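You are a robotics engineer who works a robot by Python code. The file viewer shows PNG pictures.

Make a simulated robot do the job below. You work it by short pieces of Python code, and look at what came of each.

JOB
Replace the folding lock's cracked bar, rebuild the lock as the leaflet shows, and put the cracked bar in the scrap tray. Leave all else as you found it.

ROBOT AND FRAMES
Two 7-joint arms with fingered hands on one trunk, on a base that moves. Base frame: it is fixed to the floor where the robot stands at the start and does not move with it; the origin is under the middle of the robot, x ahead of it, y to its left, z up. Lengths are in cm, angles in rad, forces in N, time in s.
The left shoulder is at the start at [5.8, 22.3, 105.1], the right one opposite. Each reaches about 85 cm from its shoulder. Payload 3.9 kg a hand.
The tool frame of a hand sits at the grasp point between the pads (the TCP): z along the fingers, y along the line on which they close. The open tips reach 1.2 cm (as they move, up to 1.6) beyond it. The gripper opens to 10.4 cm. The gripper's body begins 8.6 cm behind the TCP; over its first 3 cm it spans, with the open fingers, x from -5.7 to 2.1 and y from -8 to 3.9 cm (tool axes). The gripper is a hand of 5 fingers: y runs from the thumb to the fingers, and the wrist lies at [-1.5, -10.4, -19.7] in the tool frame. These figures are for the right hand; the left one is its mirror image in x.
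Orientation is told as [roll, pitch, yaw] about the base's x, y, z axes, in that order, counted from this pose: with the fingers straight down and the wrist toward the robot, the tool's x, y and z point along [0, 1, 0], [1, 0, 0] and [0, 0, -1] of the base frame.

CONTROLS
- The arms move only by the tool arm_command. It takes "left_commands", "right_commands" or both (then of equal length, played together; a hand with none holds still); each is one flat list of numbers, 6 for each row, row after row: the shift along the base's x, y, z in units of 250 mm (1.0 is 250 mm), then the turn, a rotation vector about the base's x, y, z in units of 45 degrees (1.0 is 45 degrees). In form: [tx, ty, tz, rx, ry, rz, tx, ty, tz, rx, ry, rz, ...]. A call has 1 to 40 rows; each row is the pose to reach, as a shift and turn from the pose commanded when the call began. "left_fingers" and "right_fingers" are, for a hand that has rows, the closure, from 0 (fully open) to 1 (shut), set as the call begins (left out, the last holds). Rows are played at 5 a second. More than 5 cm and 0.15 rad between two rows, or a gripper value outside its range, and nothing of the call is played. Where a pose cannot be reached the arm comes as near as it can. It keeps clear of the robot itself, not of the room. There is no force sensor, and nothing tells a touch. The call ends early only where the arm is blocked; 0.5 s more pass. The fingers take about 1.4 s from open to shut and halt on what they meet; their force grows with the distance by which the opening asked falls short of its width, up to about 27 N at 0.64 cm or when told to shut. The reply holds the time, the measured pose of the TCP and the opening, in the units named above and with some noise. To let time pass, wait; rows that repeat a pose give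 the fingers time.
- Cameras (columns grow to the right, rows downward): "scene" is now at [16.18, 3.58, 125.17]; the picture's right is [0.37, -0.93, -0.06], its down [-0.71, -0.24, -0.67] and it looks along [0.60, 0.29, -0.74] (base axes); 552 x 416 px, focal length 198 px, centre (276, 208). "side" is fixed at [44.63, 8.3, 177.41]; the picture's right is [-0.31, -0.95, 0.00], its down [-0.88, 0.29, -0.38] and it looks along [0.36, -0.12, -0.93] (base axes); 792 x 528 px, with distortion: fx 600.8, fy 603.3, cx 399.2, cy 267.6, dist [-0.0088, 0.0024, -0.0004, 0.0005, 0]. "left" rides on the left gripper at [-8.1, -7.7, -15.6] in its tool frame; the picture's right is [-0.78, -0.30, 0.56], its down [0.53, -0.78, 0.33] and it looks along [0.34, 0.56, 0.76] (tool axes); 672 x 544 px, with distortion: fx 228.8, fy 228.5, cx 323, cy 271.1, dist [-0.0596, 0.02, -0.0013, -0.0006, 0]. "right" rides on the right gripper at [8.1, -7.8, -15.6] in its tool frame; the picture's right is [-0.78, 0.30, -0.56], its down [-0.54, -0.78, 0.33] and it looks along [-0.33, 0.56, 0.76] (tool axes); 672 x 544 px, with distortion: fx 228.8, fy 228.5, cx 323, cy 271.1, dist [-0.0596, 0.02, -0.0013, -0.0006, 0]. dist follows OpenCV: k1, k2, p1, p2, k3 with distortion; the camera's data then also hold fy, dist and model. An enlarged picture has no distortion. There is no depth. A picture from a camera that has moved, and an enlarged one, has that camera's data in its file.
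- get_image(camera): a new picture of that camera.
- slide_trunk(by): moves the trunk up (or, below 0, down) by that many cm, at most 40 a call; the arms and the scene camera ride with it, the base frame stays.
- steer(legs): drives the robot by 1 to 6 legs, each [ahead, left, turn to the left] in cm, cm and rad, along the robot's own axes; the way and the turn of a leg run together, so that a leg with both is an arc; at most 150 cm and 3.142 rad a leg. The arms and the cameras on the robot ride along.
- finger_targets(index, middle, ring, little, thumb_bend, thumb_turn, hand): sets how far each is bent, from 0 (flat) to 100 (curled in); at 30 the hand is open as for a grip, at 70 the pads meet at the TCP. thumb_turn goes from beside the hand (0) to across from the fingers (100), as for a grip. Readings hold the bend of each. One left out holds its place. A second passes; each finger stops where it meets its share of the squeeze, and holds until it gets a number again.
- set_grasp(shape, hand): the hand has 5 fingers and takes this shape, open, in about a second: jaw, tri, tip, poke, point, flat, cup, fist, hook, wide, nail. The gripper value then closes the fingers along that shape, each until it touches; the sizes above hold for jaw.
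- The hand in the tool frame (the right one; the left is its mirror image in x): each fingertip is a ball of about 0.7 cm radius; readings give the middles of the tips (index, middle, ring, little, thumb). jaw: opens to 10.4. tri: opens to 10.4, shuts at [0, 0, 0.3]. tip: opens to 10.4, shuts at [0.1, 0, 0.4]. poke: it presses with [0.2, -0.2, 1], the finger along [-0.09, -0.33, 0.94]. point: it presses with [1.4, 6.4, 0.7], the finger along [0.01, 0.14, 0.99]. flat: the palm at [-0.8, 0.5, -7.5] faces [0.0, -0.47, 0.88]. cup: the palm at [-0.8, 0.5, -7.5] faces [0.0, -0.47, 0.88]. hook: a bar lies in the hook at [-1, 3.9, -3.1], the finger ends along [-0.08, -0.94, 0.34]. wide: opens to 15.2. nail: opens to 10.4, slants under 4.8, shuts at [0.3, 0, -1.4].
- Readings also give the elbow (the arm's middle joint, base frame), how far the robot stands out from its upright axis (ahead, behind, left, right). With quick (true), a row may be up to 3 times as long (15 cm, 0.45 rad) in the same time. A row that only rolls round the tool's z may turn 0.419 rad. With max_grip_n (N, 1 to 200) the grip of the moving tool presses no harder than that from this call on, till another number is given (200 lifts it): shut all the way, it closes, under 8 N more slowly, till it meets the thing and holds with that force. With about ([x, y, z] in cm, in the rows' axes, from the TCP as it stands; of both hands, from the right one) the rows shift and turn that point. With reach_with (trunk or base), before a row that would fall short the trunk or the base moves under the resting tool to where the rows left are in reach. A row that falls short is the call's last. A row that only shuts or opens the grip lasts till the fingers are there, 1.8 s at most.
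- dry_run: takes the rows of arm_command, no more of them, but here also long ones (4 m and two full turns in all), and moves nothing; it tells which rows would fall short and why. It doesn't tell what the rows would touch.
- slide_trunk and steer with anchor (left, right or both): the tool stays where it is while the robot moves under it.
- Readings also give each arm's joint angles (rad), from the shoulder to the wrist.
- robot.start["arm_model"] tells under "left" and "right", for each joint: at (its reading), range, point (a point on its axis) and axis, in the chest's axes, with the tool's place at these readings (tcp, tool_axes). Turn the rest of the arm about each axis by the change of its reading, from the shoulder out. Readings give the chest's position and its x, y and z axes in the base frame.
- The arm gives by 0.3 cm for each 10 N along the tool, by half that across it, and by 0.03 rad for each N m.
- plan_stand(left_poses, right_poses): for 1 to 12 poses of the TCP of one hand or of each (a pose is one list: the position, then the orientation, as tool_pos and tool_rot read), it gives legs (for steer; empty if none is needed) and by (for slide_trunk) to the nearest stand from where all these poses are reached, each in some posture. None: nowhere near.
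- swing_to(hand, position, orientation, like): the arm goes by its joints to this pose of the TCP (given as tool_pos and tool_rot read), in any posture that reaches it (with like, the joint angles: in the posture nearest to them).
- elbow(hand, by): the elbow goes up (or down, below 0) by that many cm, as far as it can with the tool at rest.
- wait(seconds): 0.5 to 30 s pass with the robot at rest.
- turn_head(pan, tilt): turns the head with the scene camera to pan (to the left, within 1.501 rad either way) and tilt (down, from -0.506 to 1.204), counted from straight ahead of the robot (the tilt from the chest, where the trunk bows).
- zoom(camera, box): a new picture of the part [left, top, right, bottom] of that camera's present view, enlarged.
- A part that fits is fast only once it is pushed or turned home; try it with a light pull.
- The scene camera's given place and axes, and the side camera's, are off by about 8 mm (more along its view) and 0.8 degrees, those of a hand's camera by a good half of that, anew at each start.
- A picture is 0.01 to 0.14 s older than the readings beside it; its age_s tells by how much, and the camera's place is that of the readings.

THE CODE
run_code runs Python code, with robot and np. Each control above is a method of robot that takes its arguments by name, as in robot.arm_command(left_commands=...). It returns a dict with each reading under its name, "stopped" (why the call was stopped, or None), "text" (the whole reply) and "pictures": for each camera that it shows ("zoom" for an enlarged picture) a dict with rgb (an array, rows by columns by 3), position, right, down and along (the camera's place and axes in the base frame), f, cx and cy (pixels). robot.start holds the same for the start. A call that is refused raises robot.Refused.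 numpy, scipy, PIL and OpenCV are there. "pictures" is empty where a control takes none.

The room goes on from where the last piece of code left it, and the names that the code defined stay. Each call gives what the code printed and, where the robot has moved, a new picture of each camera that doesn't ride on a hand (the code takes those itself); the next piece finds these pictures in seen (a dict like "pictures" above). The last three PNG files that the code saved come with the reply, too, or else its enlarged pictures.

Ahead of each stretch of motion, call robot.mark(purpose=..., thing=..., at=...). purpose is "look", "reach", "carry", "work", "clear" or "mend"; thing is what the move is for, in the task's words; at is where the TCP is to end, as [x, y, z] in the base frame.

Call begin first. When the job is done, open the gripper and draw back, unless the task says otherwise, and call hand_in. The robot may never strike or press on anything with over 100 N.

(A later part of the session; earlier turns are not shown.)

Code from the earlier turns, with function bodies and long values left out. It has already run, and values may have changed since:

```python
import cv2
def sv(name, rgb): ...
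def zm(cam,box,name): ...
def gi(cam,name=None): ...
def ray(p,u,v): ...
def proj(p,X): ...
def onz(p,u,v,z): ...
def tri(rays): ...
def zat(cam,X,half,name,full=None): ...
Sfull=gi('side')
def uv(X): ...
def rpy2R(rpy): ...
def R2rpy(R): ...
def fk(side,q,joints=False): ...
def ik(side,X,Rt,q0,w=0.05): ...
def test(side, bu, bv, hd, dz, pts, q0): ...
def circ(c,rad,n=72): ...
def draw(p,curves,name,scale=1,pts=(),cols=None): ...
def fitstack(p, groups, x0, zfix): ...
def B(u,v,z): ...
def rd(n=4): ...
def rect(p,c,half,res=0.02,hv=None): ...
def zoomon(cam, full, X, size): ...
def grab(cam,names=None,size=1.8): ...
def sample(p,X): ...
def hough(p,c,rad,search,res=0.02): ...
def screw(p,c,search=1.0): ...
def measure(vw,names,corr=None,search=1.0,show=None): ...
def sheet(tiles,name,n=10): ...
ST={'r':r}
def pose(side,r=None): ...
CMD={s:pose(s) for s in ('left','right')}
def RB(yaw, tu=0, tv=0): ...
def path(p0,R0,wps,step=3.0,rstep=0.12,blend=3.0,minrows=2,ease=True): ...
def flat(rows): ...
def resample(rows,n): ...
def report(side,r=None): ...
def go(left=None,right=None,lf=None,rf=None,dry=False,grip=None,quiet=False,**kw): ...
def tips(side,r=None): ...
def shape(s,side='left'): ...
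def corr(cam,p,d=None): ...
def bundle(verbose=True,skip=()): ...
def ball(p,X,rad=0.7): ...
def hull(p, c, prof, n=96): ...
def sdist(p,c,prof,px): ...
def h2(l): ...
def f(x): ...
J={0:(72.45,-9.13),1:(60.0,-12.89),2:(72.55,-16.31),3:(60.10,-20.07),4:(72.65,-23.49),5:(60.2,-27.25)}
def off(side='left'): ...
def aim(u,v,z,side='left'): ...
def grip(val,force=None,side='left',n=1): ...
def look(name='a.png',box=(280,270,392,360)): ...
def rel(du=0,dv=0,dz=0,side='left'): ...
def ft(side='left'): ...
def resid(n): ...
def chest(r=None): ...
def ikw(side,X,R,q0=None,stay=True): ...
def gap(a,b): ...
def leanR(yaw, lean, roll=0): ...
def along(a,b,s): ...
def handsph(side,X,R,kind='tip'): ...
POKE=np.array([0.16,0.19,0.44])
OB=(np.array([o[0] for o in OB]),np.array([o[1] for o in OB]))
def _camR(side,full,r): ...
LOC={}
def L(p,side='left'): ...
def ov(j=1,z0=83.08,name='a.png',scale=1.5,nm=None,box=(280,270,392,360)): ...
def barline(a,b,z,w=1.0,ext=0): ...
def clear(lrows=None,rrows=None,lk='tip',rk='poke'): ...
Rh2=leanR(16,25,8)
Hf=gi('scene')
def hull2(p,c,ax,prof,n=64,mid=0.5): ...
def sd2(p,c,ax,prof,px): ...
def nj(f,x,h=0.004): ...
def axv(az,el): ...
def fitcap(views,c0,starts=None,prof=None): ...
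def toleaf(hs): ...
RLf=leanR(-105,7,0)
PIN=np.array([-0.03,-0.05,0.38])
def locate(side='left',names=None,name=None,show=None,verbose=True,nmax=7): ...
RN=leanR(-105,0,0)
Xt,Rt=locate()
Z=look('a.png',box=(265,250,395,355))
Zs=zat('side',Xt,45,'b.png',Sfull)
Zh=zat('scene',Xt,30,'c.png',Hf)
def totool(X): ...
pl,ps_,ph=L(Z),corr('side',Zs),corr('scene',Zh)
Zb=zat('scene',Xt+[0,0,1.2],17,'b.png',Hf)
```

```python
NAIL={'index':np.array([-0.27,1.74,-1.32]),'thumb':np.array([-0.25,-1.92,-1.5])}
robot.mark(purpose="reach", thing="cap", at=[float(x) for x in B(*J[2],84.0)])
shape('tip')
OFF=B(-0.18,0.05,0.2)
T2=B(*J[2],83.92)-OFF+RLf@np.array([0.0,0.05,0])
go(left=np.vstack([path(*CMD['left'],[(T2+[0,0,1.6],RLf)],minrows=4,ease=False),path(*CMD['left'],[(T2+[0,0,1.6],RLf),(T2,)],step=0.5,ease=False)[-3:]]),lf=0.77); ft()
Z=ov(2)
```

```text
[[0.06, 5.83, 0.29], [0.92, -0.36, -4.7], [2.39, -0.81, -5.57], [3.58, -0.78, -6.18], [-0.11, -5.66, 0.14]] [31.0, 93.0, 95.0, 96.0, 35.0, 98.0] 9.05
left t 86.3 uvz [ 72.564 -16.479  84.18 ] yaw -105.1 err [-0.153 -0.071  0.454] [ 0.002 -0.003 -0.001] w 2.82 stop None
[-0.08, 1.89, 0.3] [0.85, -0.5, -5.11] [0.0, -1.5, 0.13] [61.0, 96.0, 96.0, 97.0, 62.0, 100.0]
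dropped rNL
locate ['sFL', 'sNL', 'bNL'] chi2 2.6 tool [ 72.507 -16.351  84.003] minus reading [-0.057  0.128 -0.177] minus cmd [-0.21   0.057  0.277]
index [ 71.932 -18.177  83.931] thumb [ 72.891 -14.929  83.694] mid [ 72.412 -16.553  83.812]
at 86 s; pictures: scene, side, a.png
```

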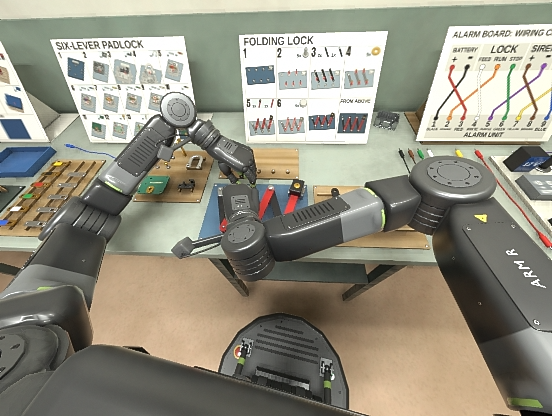

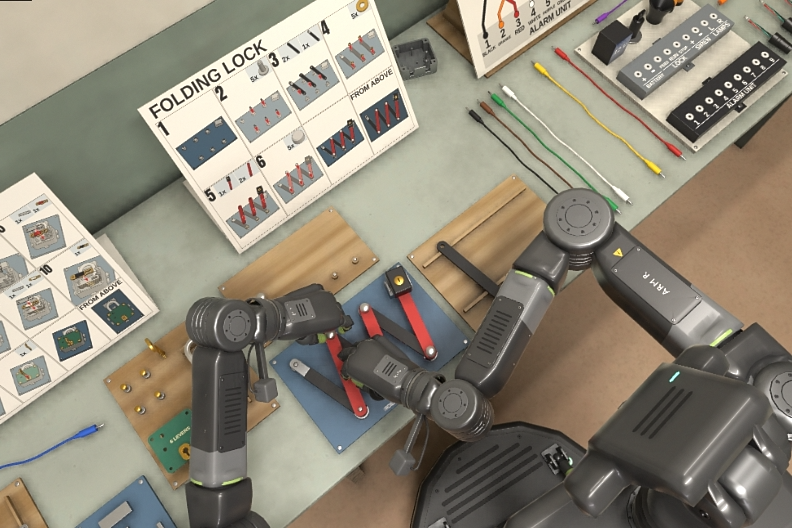

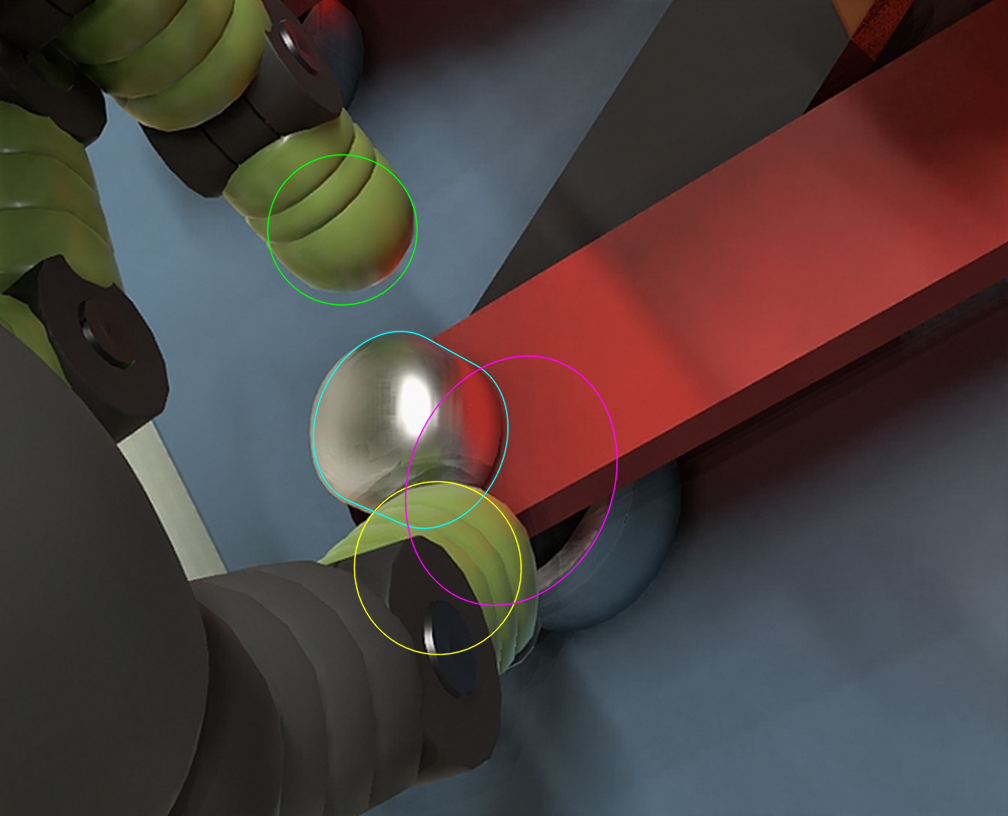

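```python
go(left=[(rel(0.12,0.2,-0.2),)],minrows=2); ft()
Z=ov(2)
```

```text
left t 87.2 uvz [ 72.553 -16.507  84.1  ] yaw -105.3 err [-0.284 -0.299  0.574] [-0.001 -0.004 -0.005] w 2.25 stop None
[-0.18, 1.46, 0.33] [0.8, -0.39, -5.7] [0.0, -1.5, 0.13] [65.0, 99.0, 100.0, 100.0, 62.0, 100.0]
dropped sNR
dropped rNL
locate ['sFL', 'sNL', 'bNL'] chi2 3.2 tool [ 72.609 -16.238  83.919] minus reading [ 0.056  0.27  -0.181] minus cmd [-0.228 -0.03   0.392]
index [ 72.044 -17.627  83.77 ] thumb [ 72.997 -14.817  83.605] mid [ 72.52  -16.222  83.688]
at 87 s; pictures: scene, side, a.png
```

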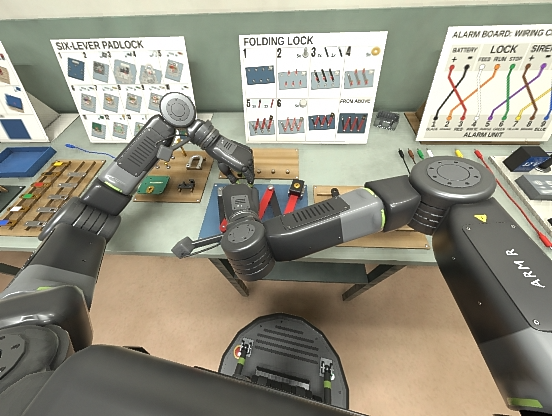

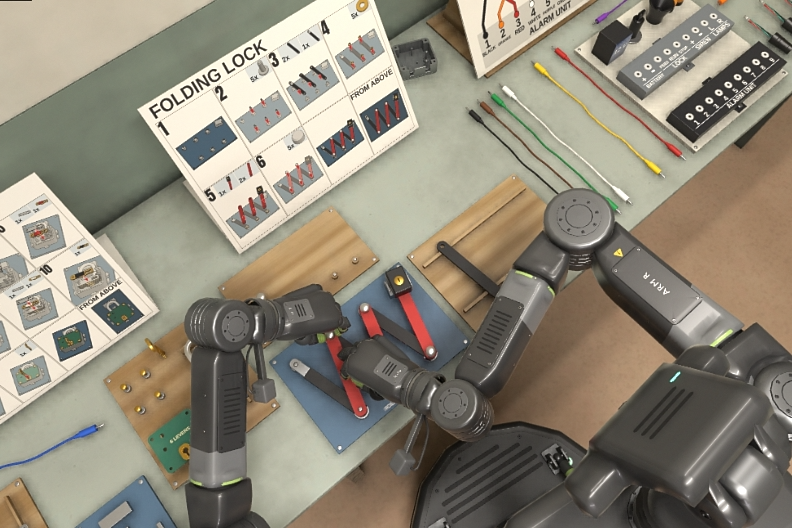

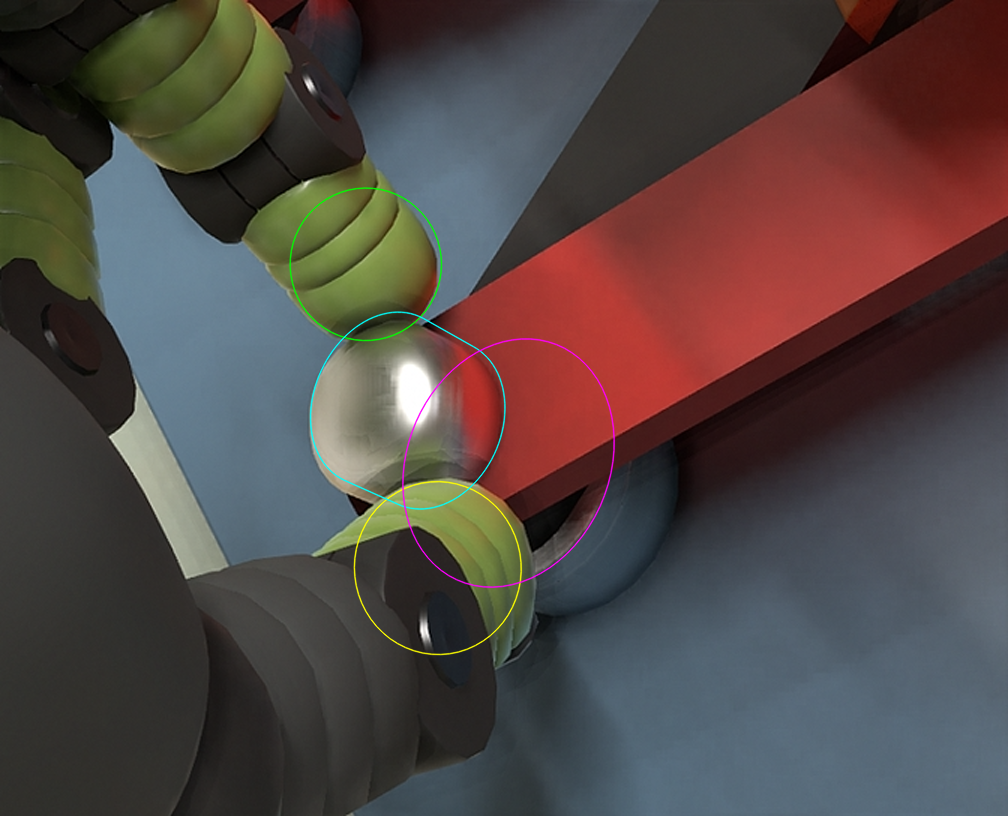

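```python
grip(0.72,n=2)
Z=ov(2)
```

```text
left t 88.3 uvz [ 72.787 -16.318  83.76 ] yaw -105.2 err [-0.051 -0.11   0.234] [-0.001 -0.002 -0.004] w 3.12 stop None
[-0.06, 2.52, 0.39] [0.87, -0.44, -4.8] [0.06, -2.17, 0.25] [56.0, 94.0, 95.0, 96.0, 58.0, 100.0]
locate ['sFL', 'sNL', 'bNL'] chi2 1.7 tool [ 72.672 -16.119  83.759] minus reading [-0.115  0.2   -0.001] minus cmd [-0.165  0.089  0.233]
index [ 71.95  -18.564  83.676] thumb [ 73.285 -14.084  83.249] mid [ 72.617 -16.324  83.463]
at 88 s; pictures: scene, side, a.png
```

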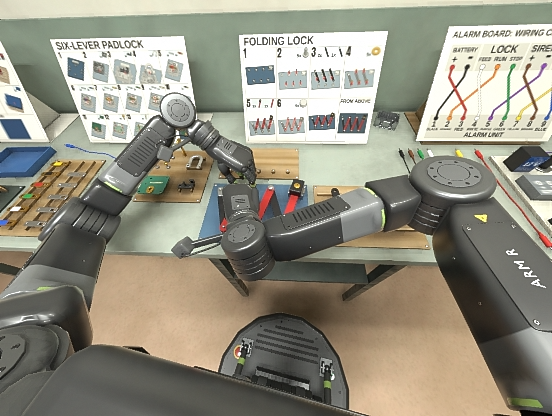

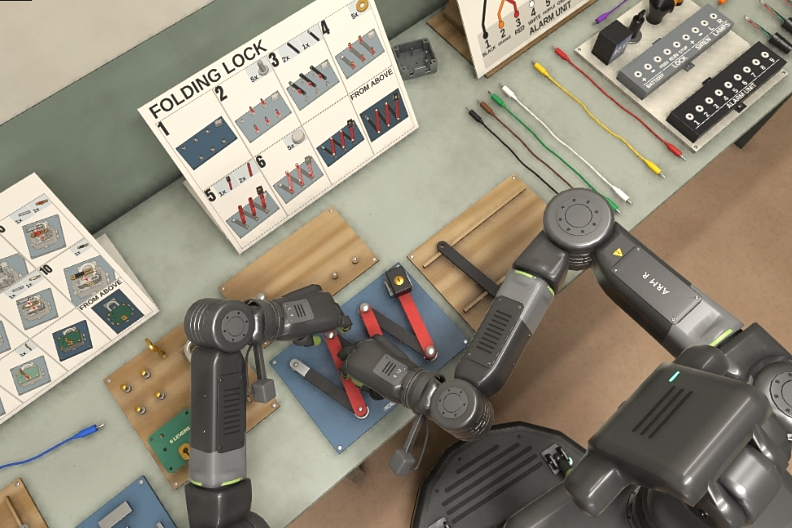

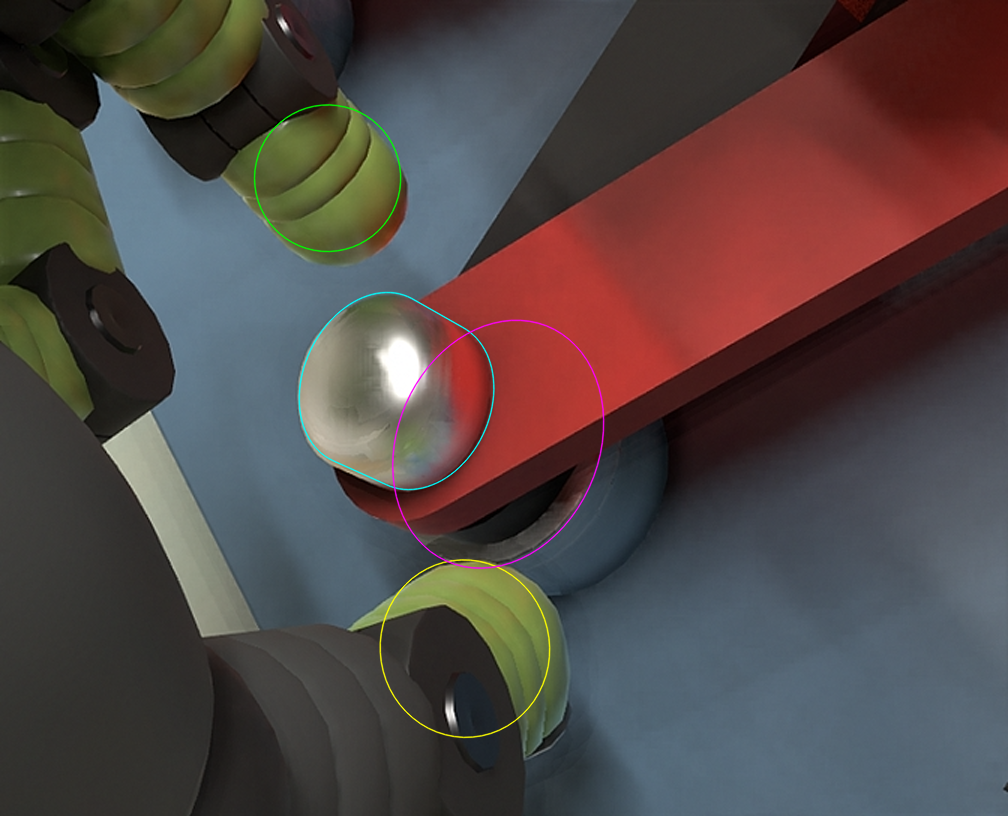

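```python
robot.mark(purpose="work", thing="cap", at=[float(x) for x in B(*J[2],85.4)])
go(left=[(rel(-0.02,-0.08,0.04),)],lf=1.0,grip=200,minrows=5,ease=False); ft()
Z=ov(2)
```

```text
left t 94.0 uvz [ 72.726 -16.477  84.01 ] yaw -105.2 err [-0.092 -0.189  0.444] [-0.001 -0.004 -0.003] w 0.29 stop None
[-0.09, 1.32, 0.65] [0.96, -0.45, -5.25] [0.09, -1.49, 0.23] [60.0, 97.0, 98.0, 98.0, 65.0, 100.0]
locate ['sFL', 'sNL', 'bNL'] chi2 2.7 tool [ 72.666 -16.301  83.914] minus reading [-0.06   0.176 -0.096] minus cmd [-0.151 -0.013  0.348]
index [ 72.218 -17.62   83.432] thumb [ 73.132 -14.924  83.503] mid [ 72.675 -16.272  83.467]
at 94 s; pictures: scene, side, a.png
```

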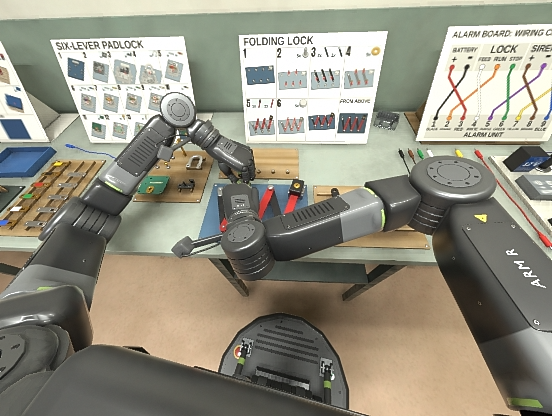

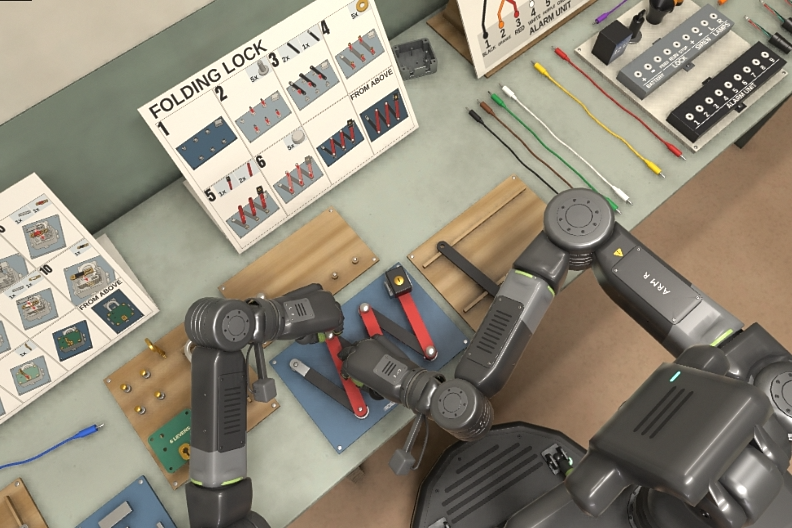

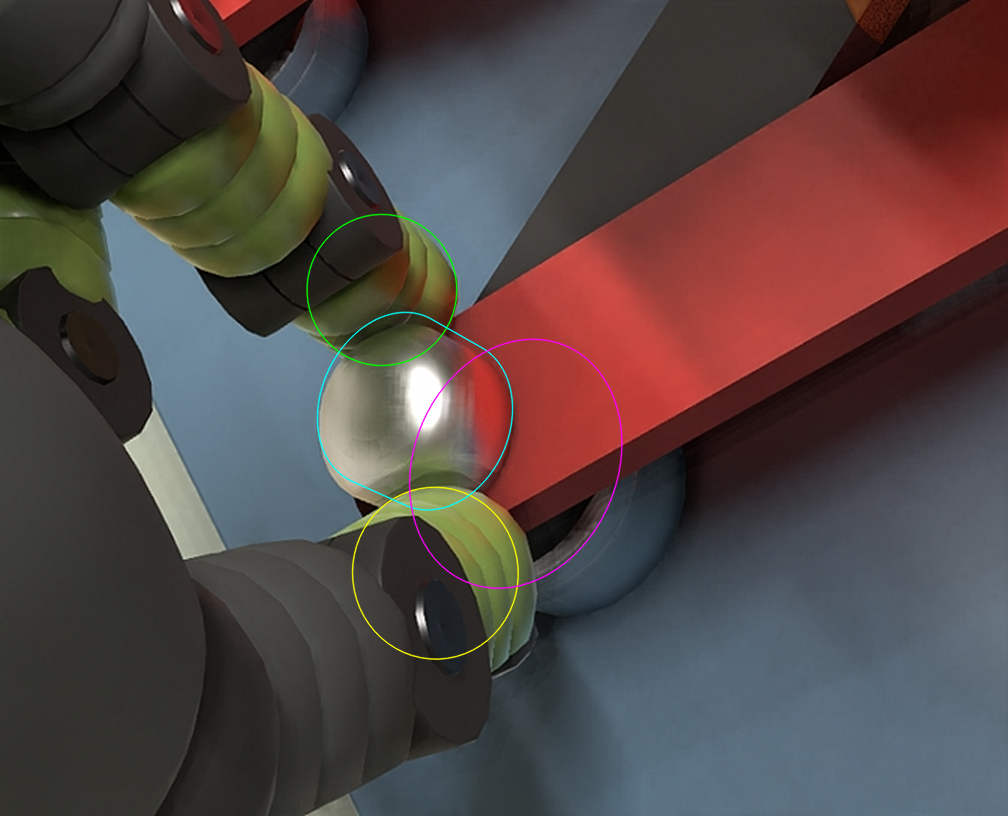

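```python
go(left=[(rel(0,0,0.18),)],lf=1.0,minrows=2); ft()
Z=ov(2)
```

```text
left t 94.6 uvz [ 72.724 -16.509  84.02 ] yaw -105.2 err [-0.093 -0.221  0.274] [-0.002 -0.002 -0.004] w 0.26 stop None
[-0.1, 1.21, 0.56] [0.96, -0.45, -5.25] [0.14, -1.64, 0.3] [60.0, 97.0, 97.0, 98.0, 65.0, 100.0]
locate ['sFL', 'sNL', 'bNL'] chi2 2.5 tool [ 72.66  -16.337  83.915] minus reading [-0.064  0.172 -0.105] minus cmd [-0.157 -0.049  0.169]
index [ 72.233 -17.536  83.507] thumb [ 73.21  -14.837  83.417] mid [ 72.722 -16.187  83.462]
at 95 s; pictures: scene, side, a.png
```

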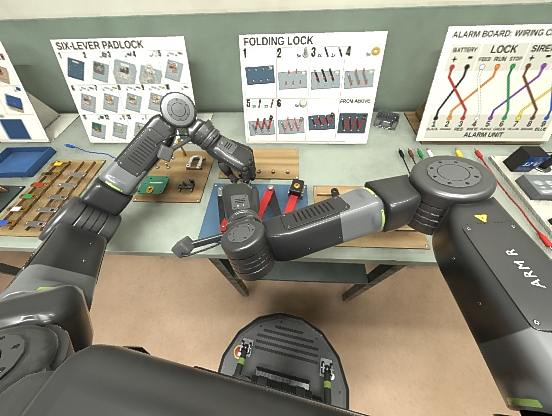

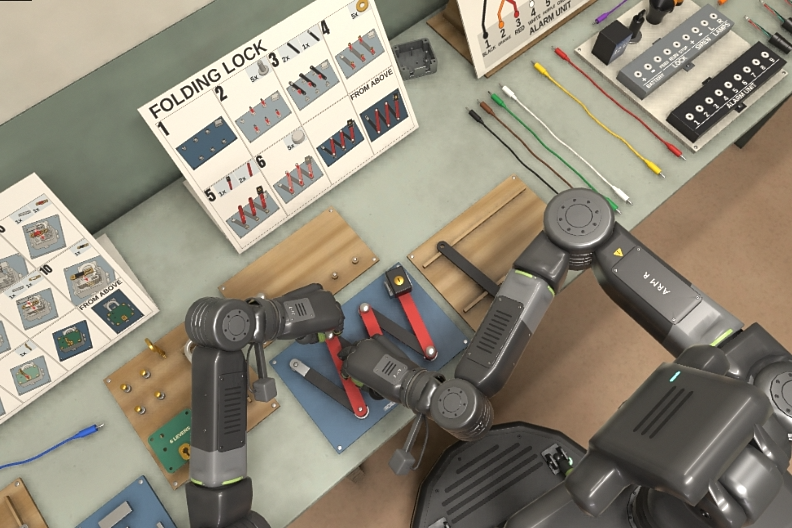

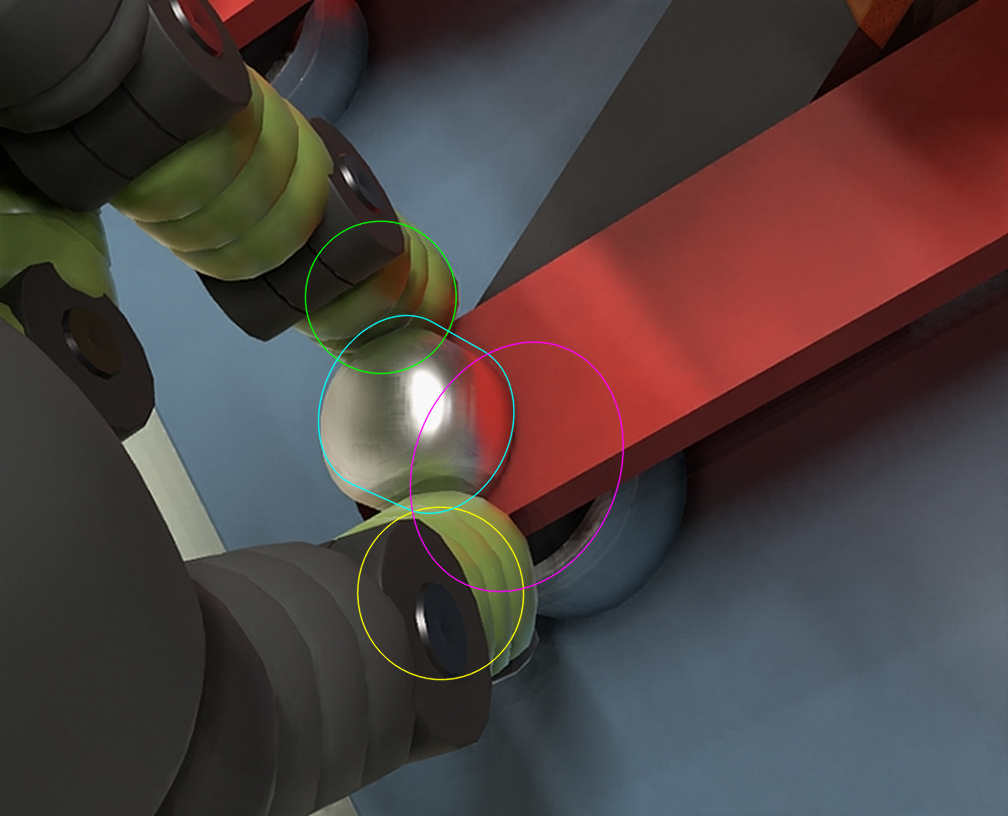

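```python
go(left=[(rel(0,0,0.25),)],lf=1.0,minrows=2); ft(); report('right')
Z=ov(2)
```

```text
left t 95.4 uvz [ 72.702 -16.511  84.06 ] yaw -105.3 err [-0.115 -0.223  0.064] [-0.002 -0.    -0.005] w 0.28 stop None
[-0.06, 1.15, 0.59] [0.92, -0.38, -5.21] [0.14, -1.64, 0.3] [60.0, 96.0, 97.0, 98.0, 64.0, 100.0]
right t 95.4 uvz [ 65.602 -14.749  83.95 ] yaw 12.1 err [-0.099 -0.138  1.007] [ 0.012 -0.009 -0.002] w 0.0 stop None
dropped rNL
locate ['sFL', 'sNL', 'bNL'] chi2 2.6 tool [ 72.62  -16.389  84.031] minus reading [-0.082  0.122 -0.029] minus cmd [-0.198 -0.101  0.035]
index [ 72.244 -17.543  83.584] thumb [ 73.171 -14.889  83.535] mid [ 72.708 -16.216  83.56 ]
at 95 s; pictures: scene, side, a.png
```

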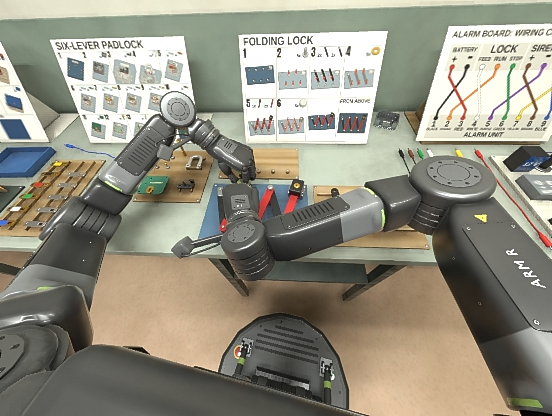

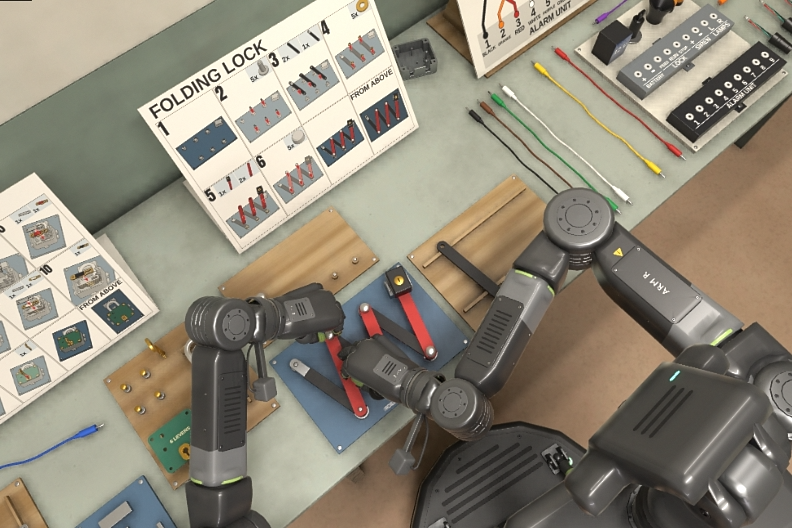

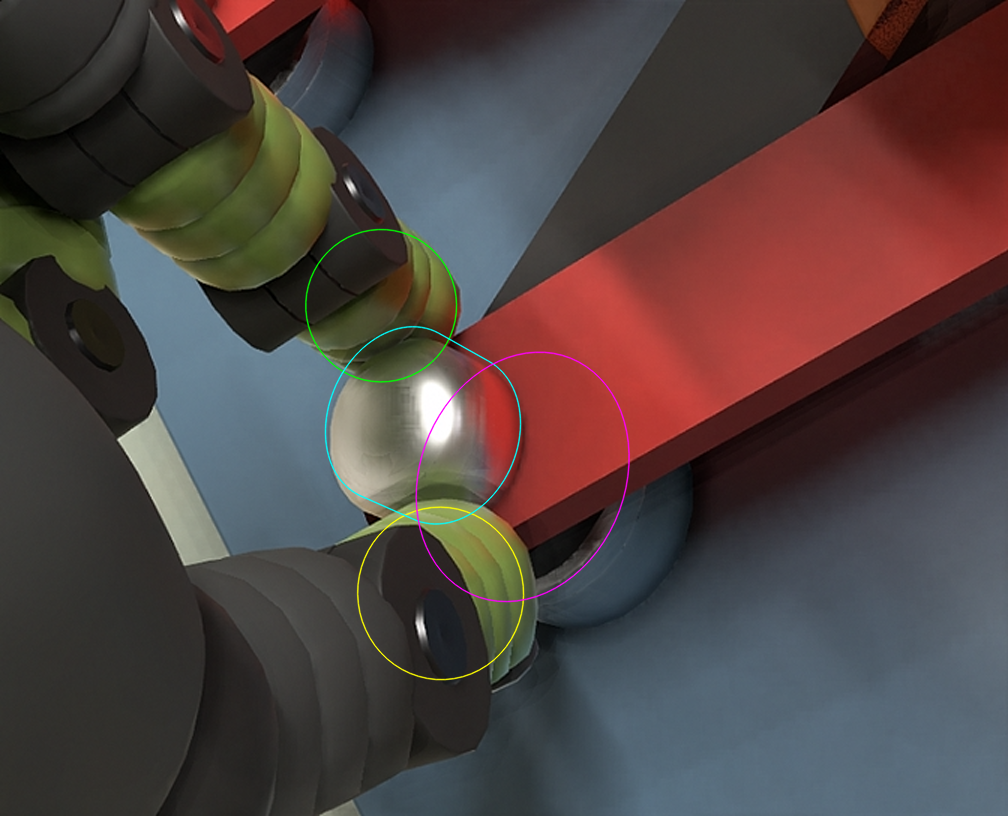

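```python
go(left=[(rel(0,0,0.3),)],lf=1.0,minrows=2); ft(); report('right')
Z=ov(2)
```

```text
left t 96.3 uvz [ 72.7   -16.488  84.24 ] yaw -105.3 err [-0.117 -0.2   -0.056] [ 0.     0.    -0.005] w 0.21 stop None
[-0.06, 1.15, 0.59] [0.92, -0.38, -5.21] [0.14, -1.64, 0.3] [61.0, 96.0, 98.0, 99.0, 66.0, 100.0]
right t 96.3 uvz [ 65.555 -14.731  83.91 ] yaw 12.2 err [-0.146 -0.12   0.967] [ 0.008 -0.01  -0.001] w 0.0 stop None
dropped rNL
locate ['sFL', 'sNL', 'bNL'] chi2 2.0 tool [ 72.602 -16.337  84.177] minus reading [-0.098  0.152 -0.063] minus cmd [-0.215 -0.049 -0.119]
index [ 72.227 -17.492  83.731] thumb [ 73.152 -14.837  83.681] mid [ 72.69  -16.164  83.706]
at 96 s; pictures: scene, side, a.png
```

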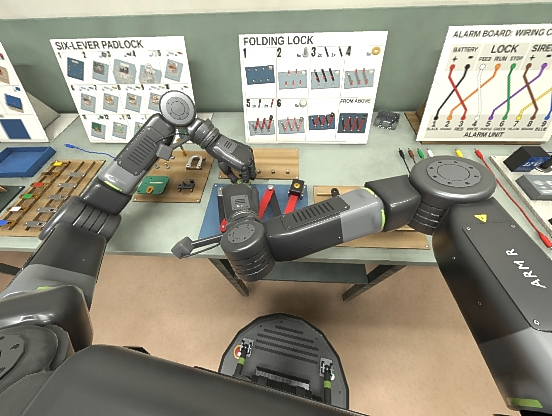

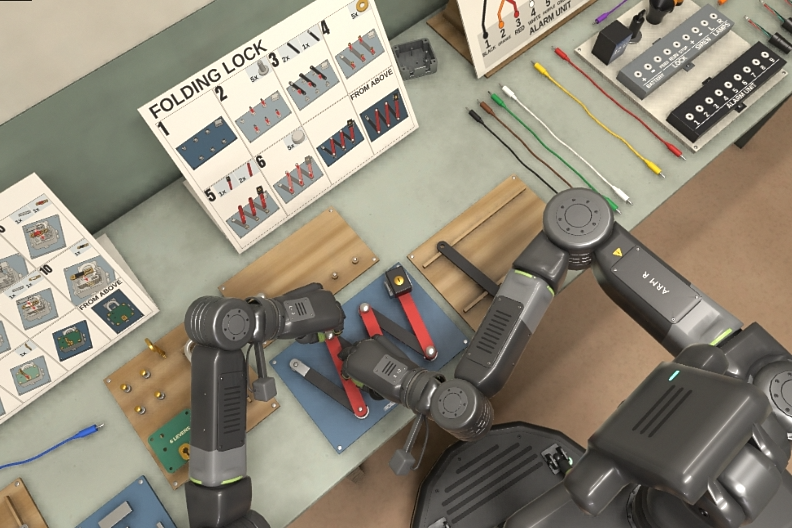

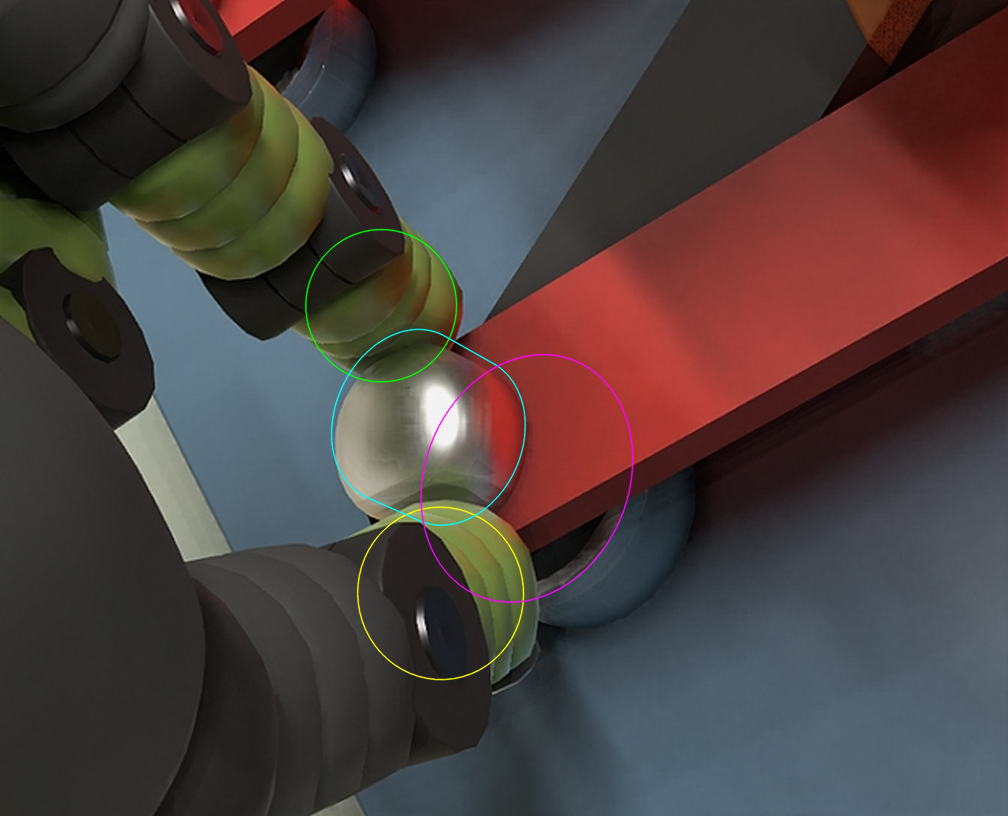

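```python
go(left=[(rel(0,0,0.3),)],right=[(rel(0,0,-0.25,'right'),)],lf=1.0,minrows=2); ft()
Z=ov(2)
```

```text
left t 97.2 uvz [ 72.567 -16.191  85.12 ] yaw -105.1 err [-0.25   0.097  0.524] [-0.002 -0.007 -0.   ] w 0.0 stop None
right t 97.2 uvz [ 65.514 -14.726  83.76 ] yaw 12.0 err [-0.187 -0.115  1.067] [ 0.012 -0.009 -0.003] w 0.0 stop None
[-0.21, 0.45, 0.46] [0.78, -0.34, -4.94] [0.2, -0.92, 0.27] [69.0, 95.0, 97.0, 98.0, 69.0, 100.0]
dropped rNL
dropped sNR
locate ['sFL', 'sNL', 'bNL'] chi2 1.1 tool [ 72.607 -16.152  85.064] minus reading [ 0.04   0.039 -0.056] minus cmd [-0.21   0.136  0.468]
index [ 72.276 -16.585  84.662] thumb [ 73.031 -15.356  84.683] mid [ 72.653 -15.97   84.673]
at 97 s; pictures: scene, side, a.png
```

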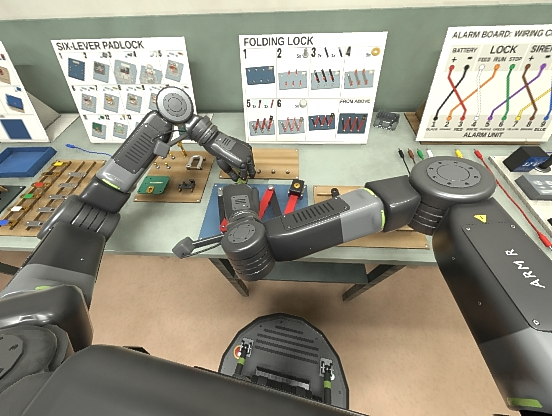

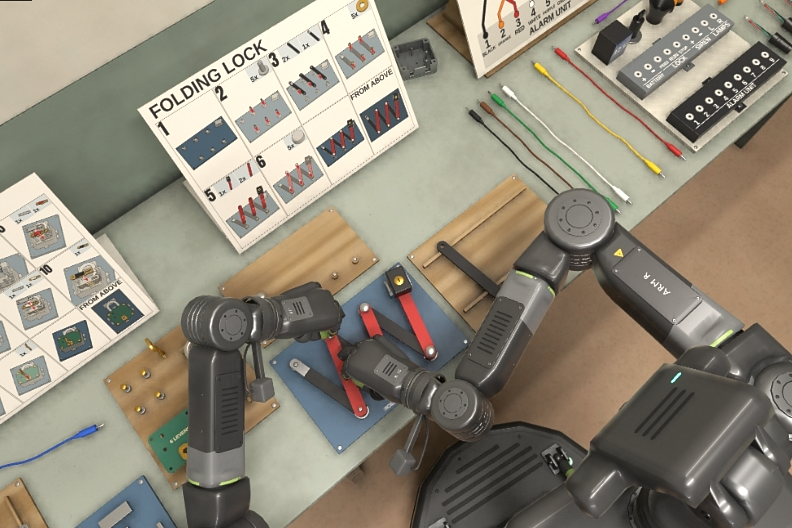

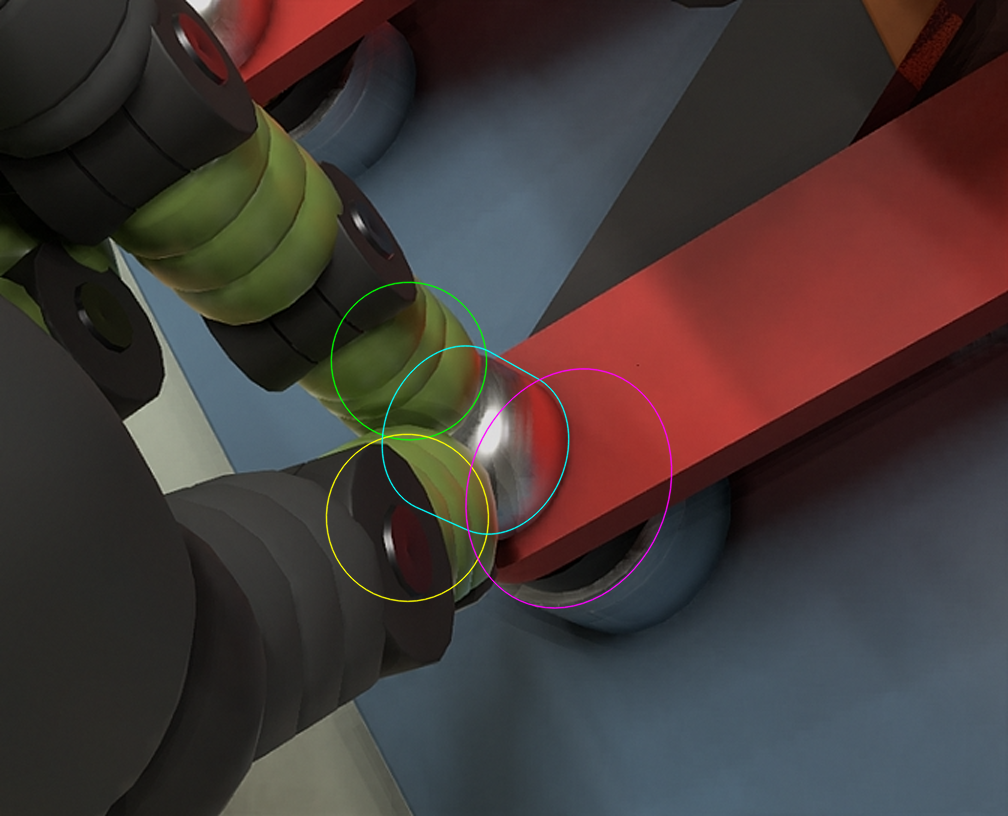

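```python
for s_ in (5.0,5.5,6.0,6.5):
    out=[]
    for ang in ((16,25,8),(16,30,0)):
        Rh=leanR(*ang); hs=handsph('right',B(*along(2,3,s_),83.0)-Rh@POKE,Rh,'poke')
        out.append([round(gap(hs,handsph('left',B(*J[2],82.85)-leanR(y,5,ro)@PIN,leanR(y,5,ro))),1) for y,ro in ((-105,0),(-90,0),(-90,-8),(-80,-8))]+['lock',round(gap((hs[0][:-4],hs[1][:-4]),OB),1),round(gap((hs[0][-4:],hs[1][-4:]),OB),1)])
    print(s_,out)
print(ST['r']['right_joint angles'])
zat('right',B(*along(1,2,6),83.5),70,'a.png'); zat('side',B(68,-16,83),50,'b.png',Sfull);
```

```text
5.0 [[0.2, 0.9, 1.4, 2.1, 'lock', 1.8, 1.0], [0.6, 1.4, 1.9, 2.5, 'lock', 1.7, 0.5]]
5.5 [[0.7, 1.4, 1.9, 2.6, 'lock', 2.0, 0.7], [1.1, 1.9, 2.4, 3.0, 'lock', 1.9, 0.1]]
6.0 [[1.1, 1.9, 2.4, 3.1, 'lock', 2.0, 0.4], [1.5, 2.4, 2.9, 3.5, 'lock', 2.1, -0.2]]
6.5 [[1.6, 2.4, 2.9, 3.5, 'lock', 2.0, 0.1], [2.0, 2.9, 3.4, 4.0, 'lock', 2.2, -0.4]]
[1.611, -0.058, -1.768, 1.984, -2.869, 1.517, -1.302]
at 97 s; pictures: a.png, b.png
```

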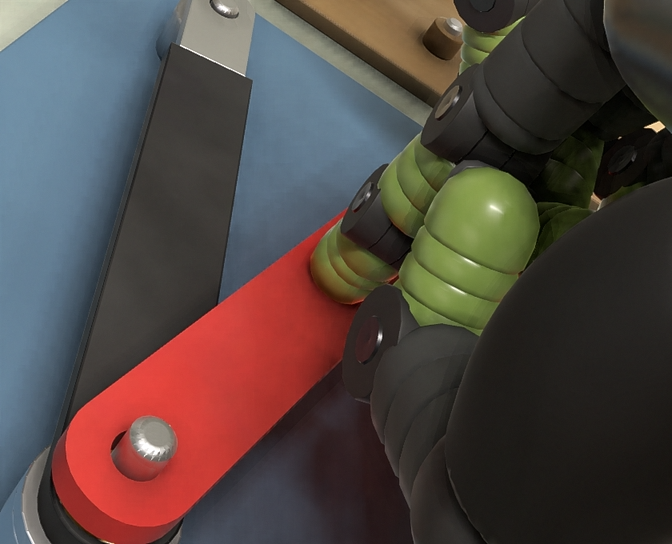

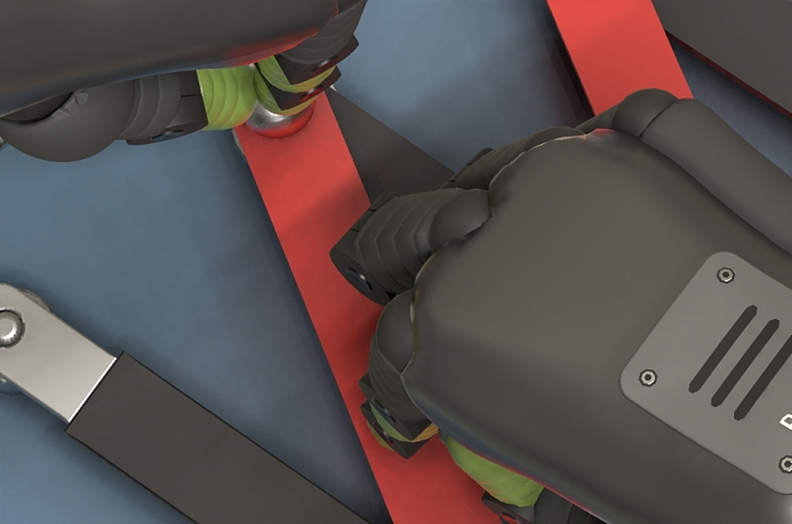

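```python
RE=leanR(-90,3,-5); OFF=B(-0.17,0.06,0.22); OFFR=B(-0.05,-0.08,0.12)
T2=B(J[2][0]-0.05,J[2][1],82.88)-RE@np.array([0,0,0.37])-OFF
Xh=B(*along(2,3,5.2),82.38+0.7)-Rh2@POKE-OFFR
robot.mark(purpose="mend", thing="cap", at=[float(x) for x in T2])
l=path(*CMD['left'],[(rel(0,0,0.5),),(T2+[0,0,1.7],RE),(T2,)],step=0.45,rstep=0.08,blend=0.3,ease=False)
rr2=path(*CMD['right'],[(rel(0,0,1.9,'right'),),(Xh+[0,0,1.4],),(Xh-[0,0,1.05],)],step=0.9,blend=0.6,ease=False)
print(len(l),len(rr2),clear(l,rr2))
go(left=l,right=rr2,lf=0.68); ft(); print('right tip',uv(tips('right')[0]))
Z=ov(2); zat('right',B(*along(2,3,5.2),83),70,'b.png');
```

```text
8 9 [1.9, 2.0, 1.9, 1.9, 1.8, 1.6, 1.4, 1.4, 1.4]
left t 99.5 uvz [ 72.671 -16.285  83.16 ] yaw -89.8 err [-0.031  0.066  0.132] [-0.001 -0.001 -0.   ] w 3.22 stop None
right t 99.5 uvz [ 67.202 -18.17   83.3  ] yaw 12.1 err [-0.132 -0.143  1.097] [ 0.01  -0.009 -0.002] w 0.0 stop None
[-0.07, 2.31, 0.33] [0.85, -0.34, -4.75] [-0.01, -2.38, 0.3] [57.0, 93.0, 95.0, 96.0, 58.0, 100.0]
right tip [ 67.096 -17.874  83.156]
dropped sNR
locate ['sFL', 'bNL', 'bFL'] chi2 1.0 tool [ 72.555 -16.22   83.149] minus reading [-0.116  0.064 -0.011] minus cmd [-0.147  0.131  0.121]
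index [ 72.46  -18.544  82.948] thumb [ 72.515 -13.859  82.727] mid [ 72.487 -16.201  82.838]
at 99 s; pictures: scene, side, a.png, b.png
```

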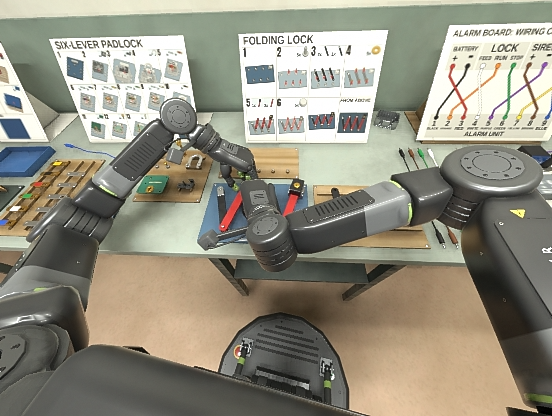

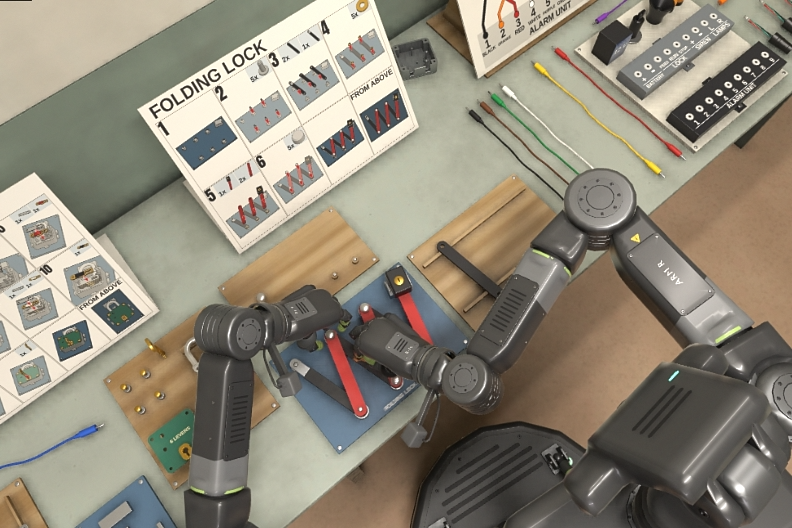

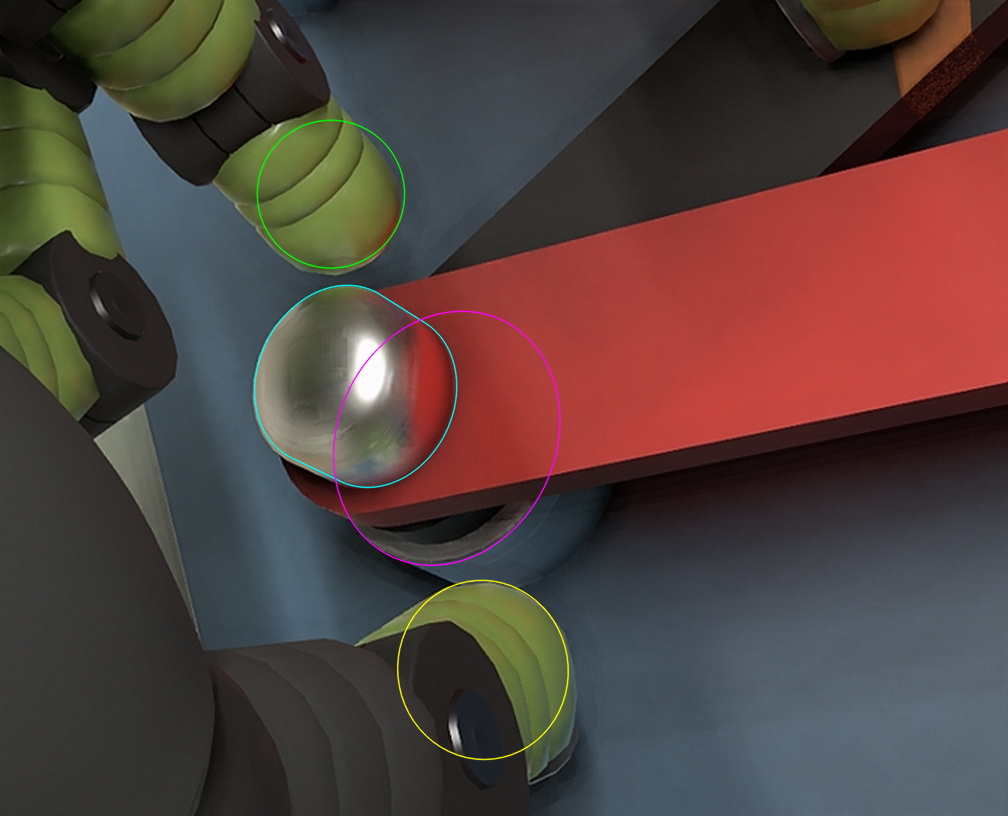

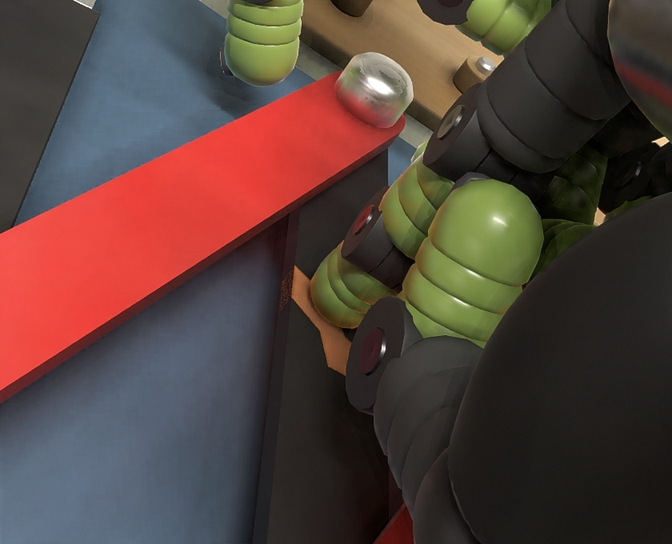

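```python
robot.mark(purpose="work", thing="cap", at=[float(x) for x in B(*J[2],83.7)])
go(left=[(rel(0.05,-0.08,0.03),)],lf=1.0,grip=22,minrows=4,ease=False); ft()
locate()
go(left=[(rel(0,0,0.35),)],minrows=2); ft()
Z=ov(2); zat('right',B(*J[2],83),35,'b.png');
```

```text
left t 101.4 uvz [ 72.829 -16.431  83.62 ] yaw -89.8 err [ 0.077 -0.     0.562] [-0.002 -0.006  0.   ] w 1.06 stop None
[-0.21, 1.19, 0.37] [0.83, 0.0, -5.12] [0.14, -1.45, 0.23] [65.0, 95.0, 100.0, 100.0, 66.0, 100.0]
dropped sNR
locate ['sFL', 'bNL', 'bFL'] chi2 3.3 tool [ 72.708 -16.358  83.66 ] minus reading [-0.121  0.073  0.04 ] minus cmd [-0.044  0.072  0.602]
left t 102.5 uvz [ 72.768 -16.45   83.6  ] yaw -89.9 err [ 0.016 -0.02   0.192] [ 0.001 -0.002 -0.003] w 0.92 stop None
[-0.17, 1.26, 0.38] [0.76, -0.18, -4.93] [0.24, -1.43, 0.42] [65.0, 95.0, 98.0, 99.0, 67.0, 100.0]
dropped sNR
locate ['sFL', 'bNL', 'bFL'] chi2 0.9 tool [ 72.677 -16.346  83.657] minus reading [-0.091  0.104  0.057] minus cmd [-0.075  0.085  0.249]
index [ 72.476 -17.624  83.359] thumb [ 72.878 -14.941  83.144] mid [ 72.677 -16.282  83.251]
at 103 s; pictures: scene, side, a.png, b.png
```

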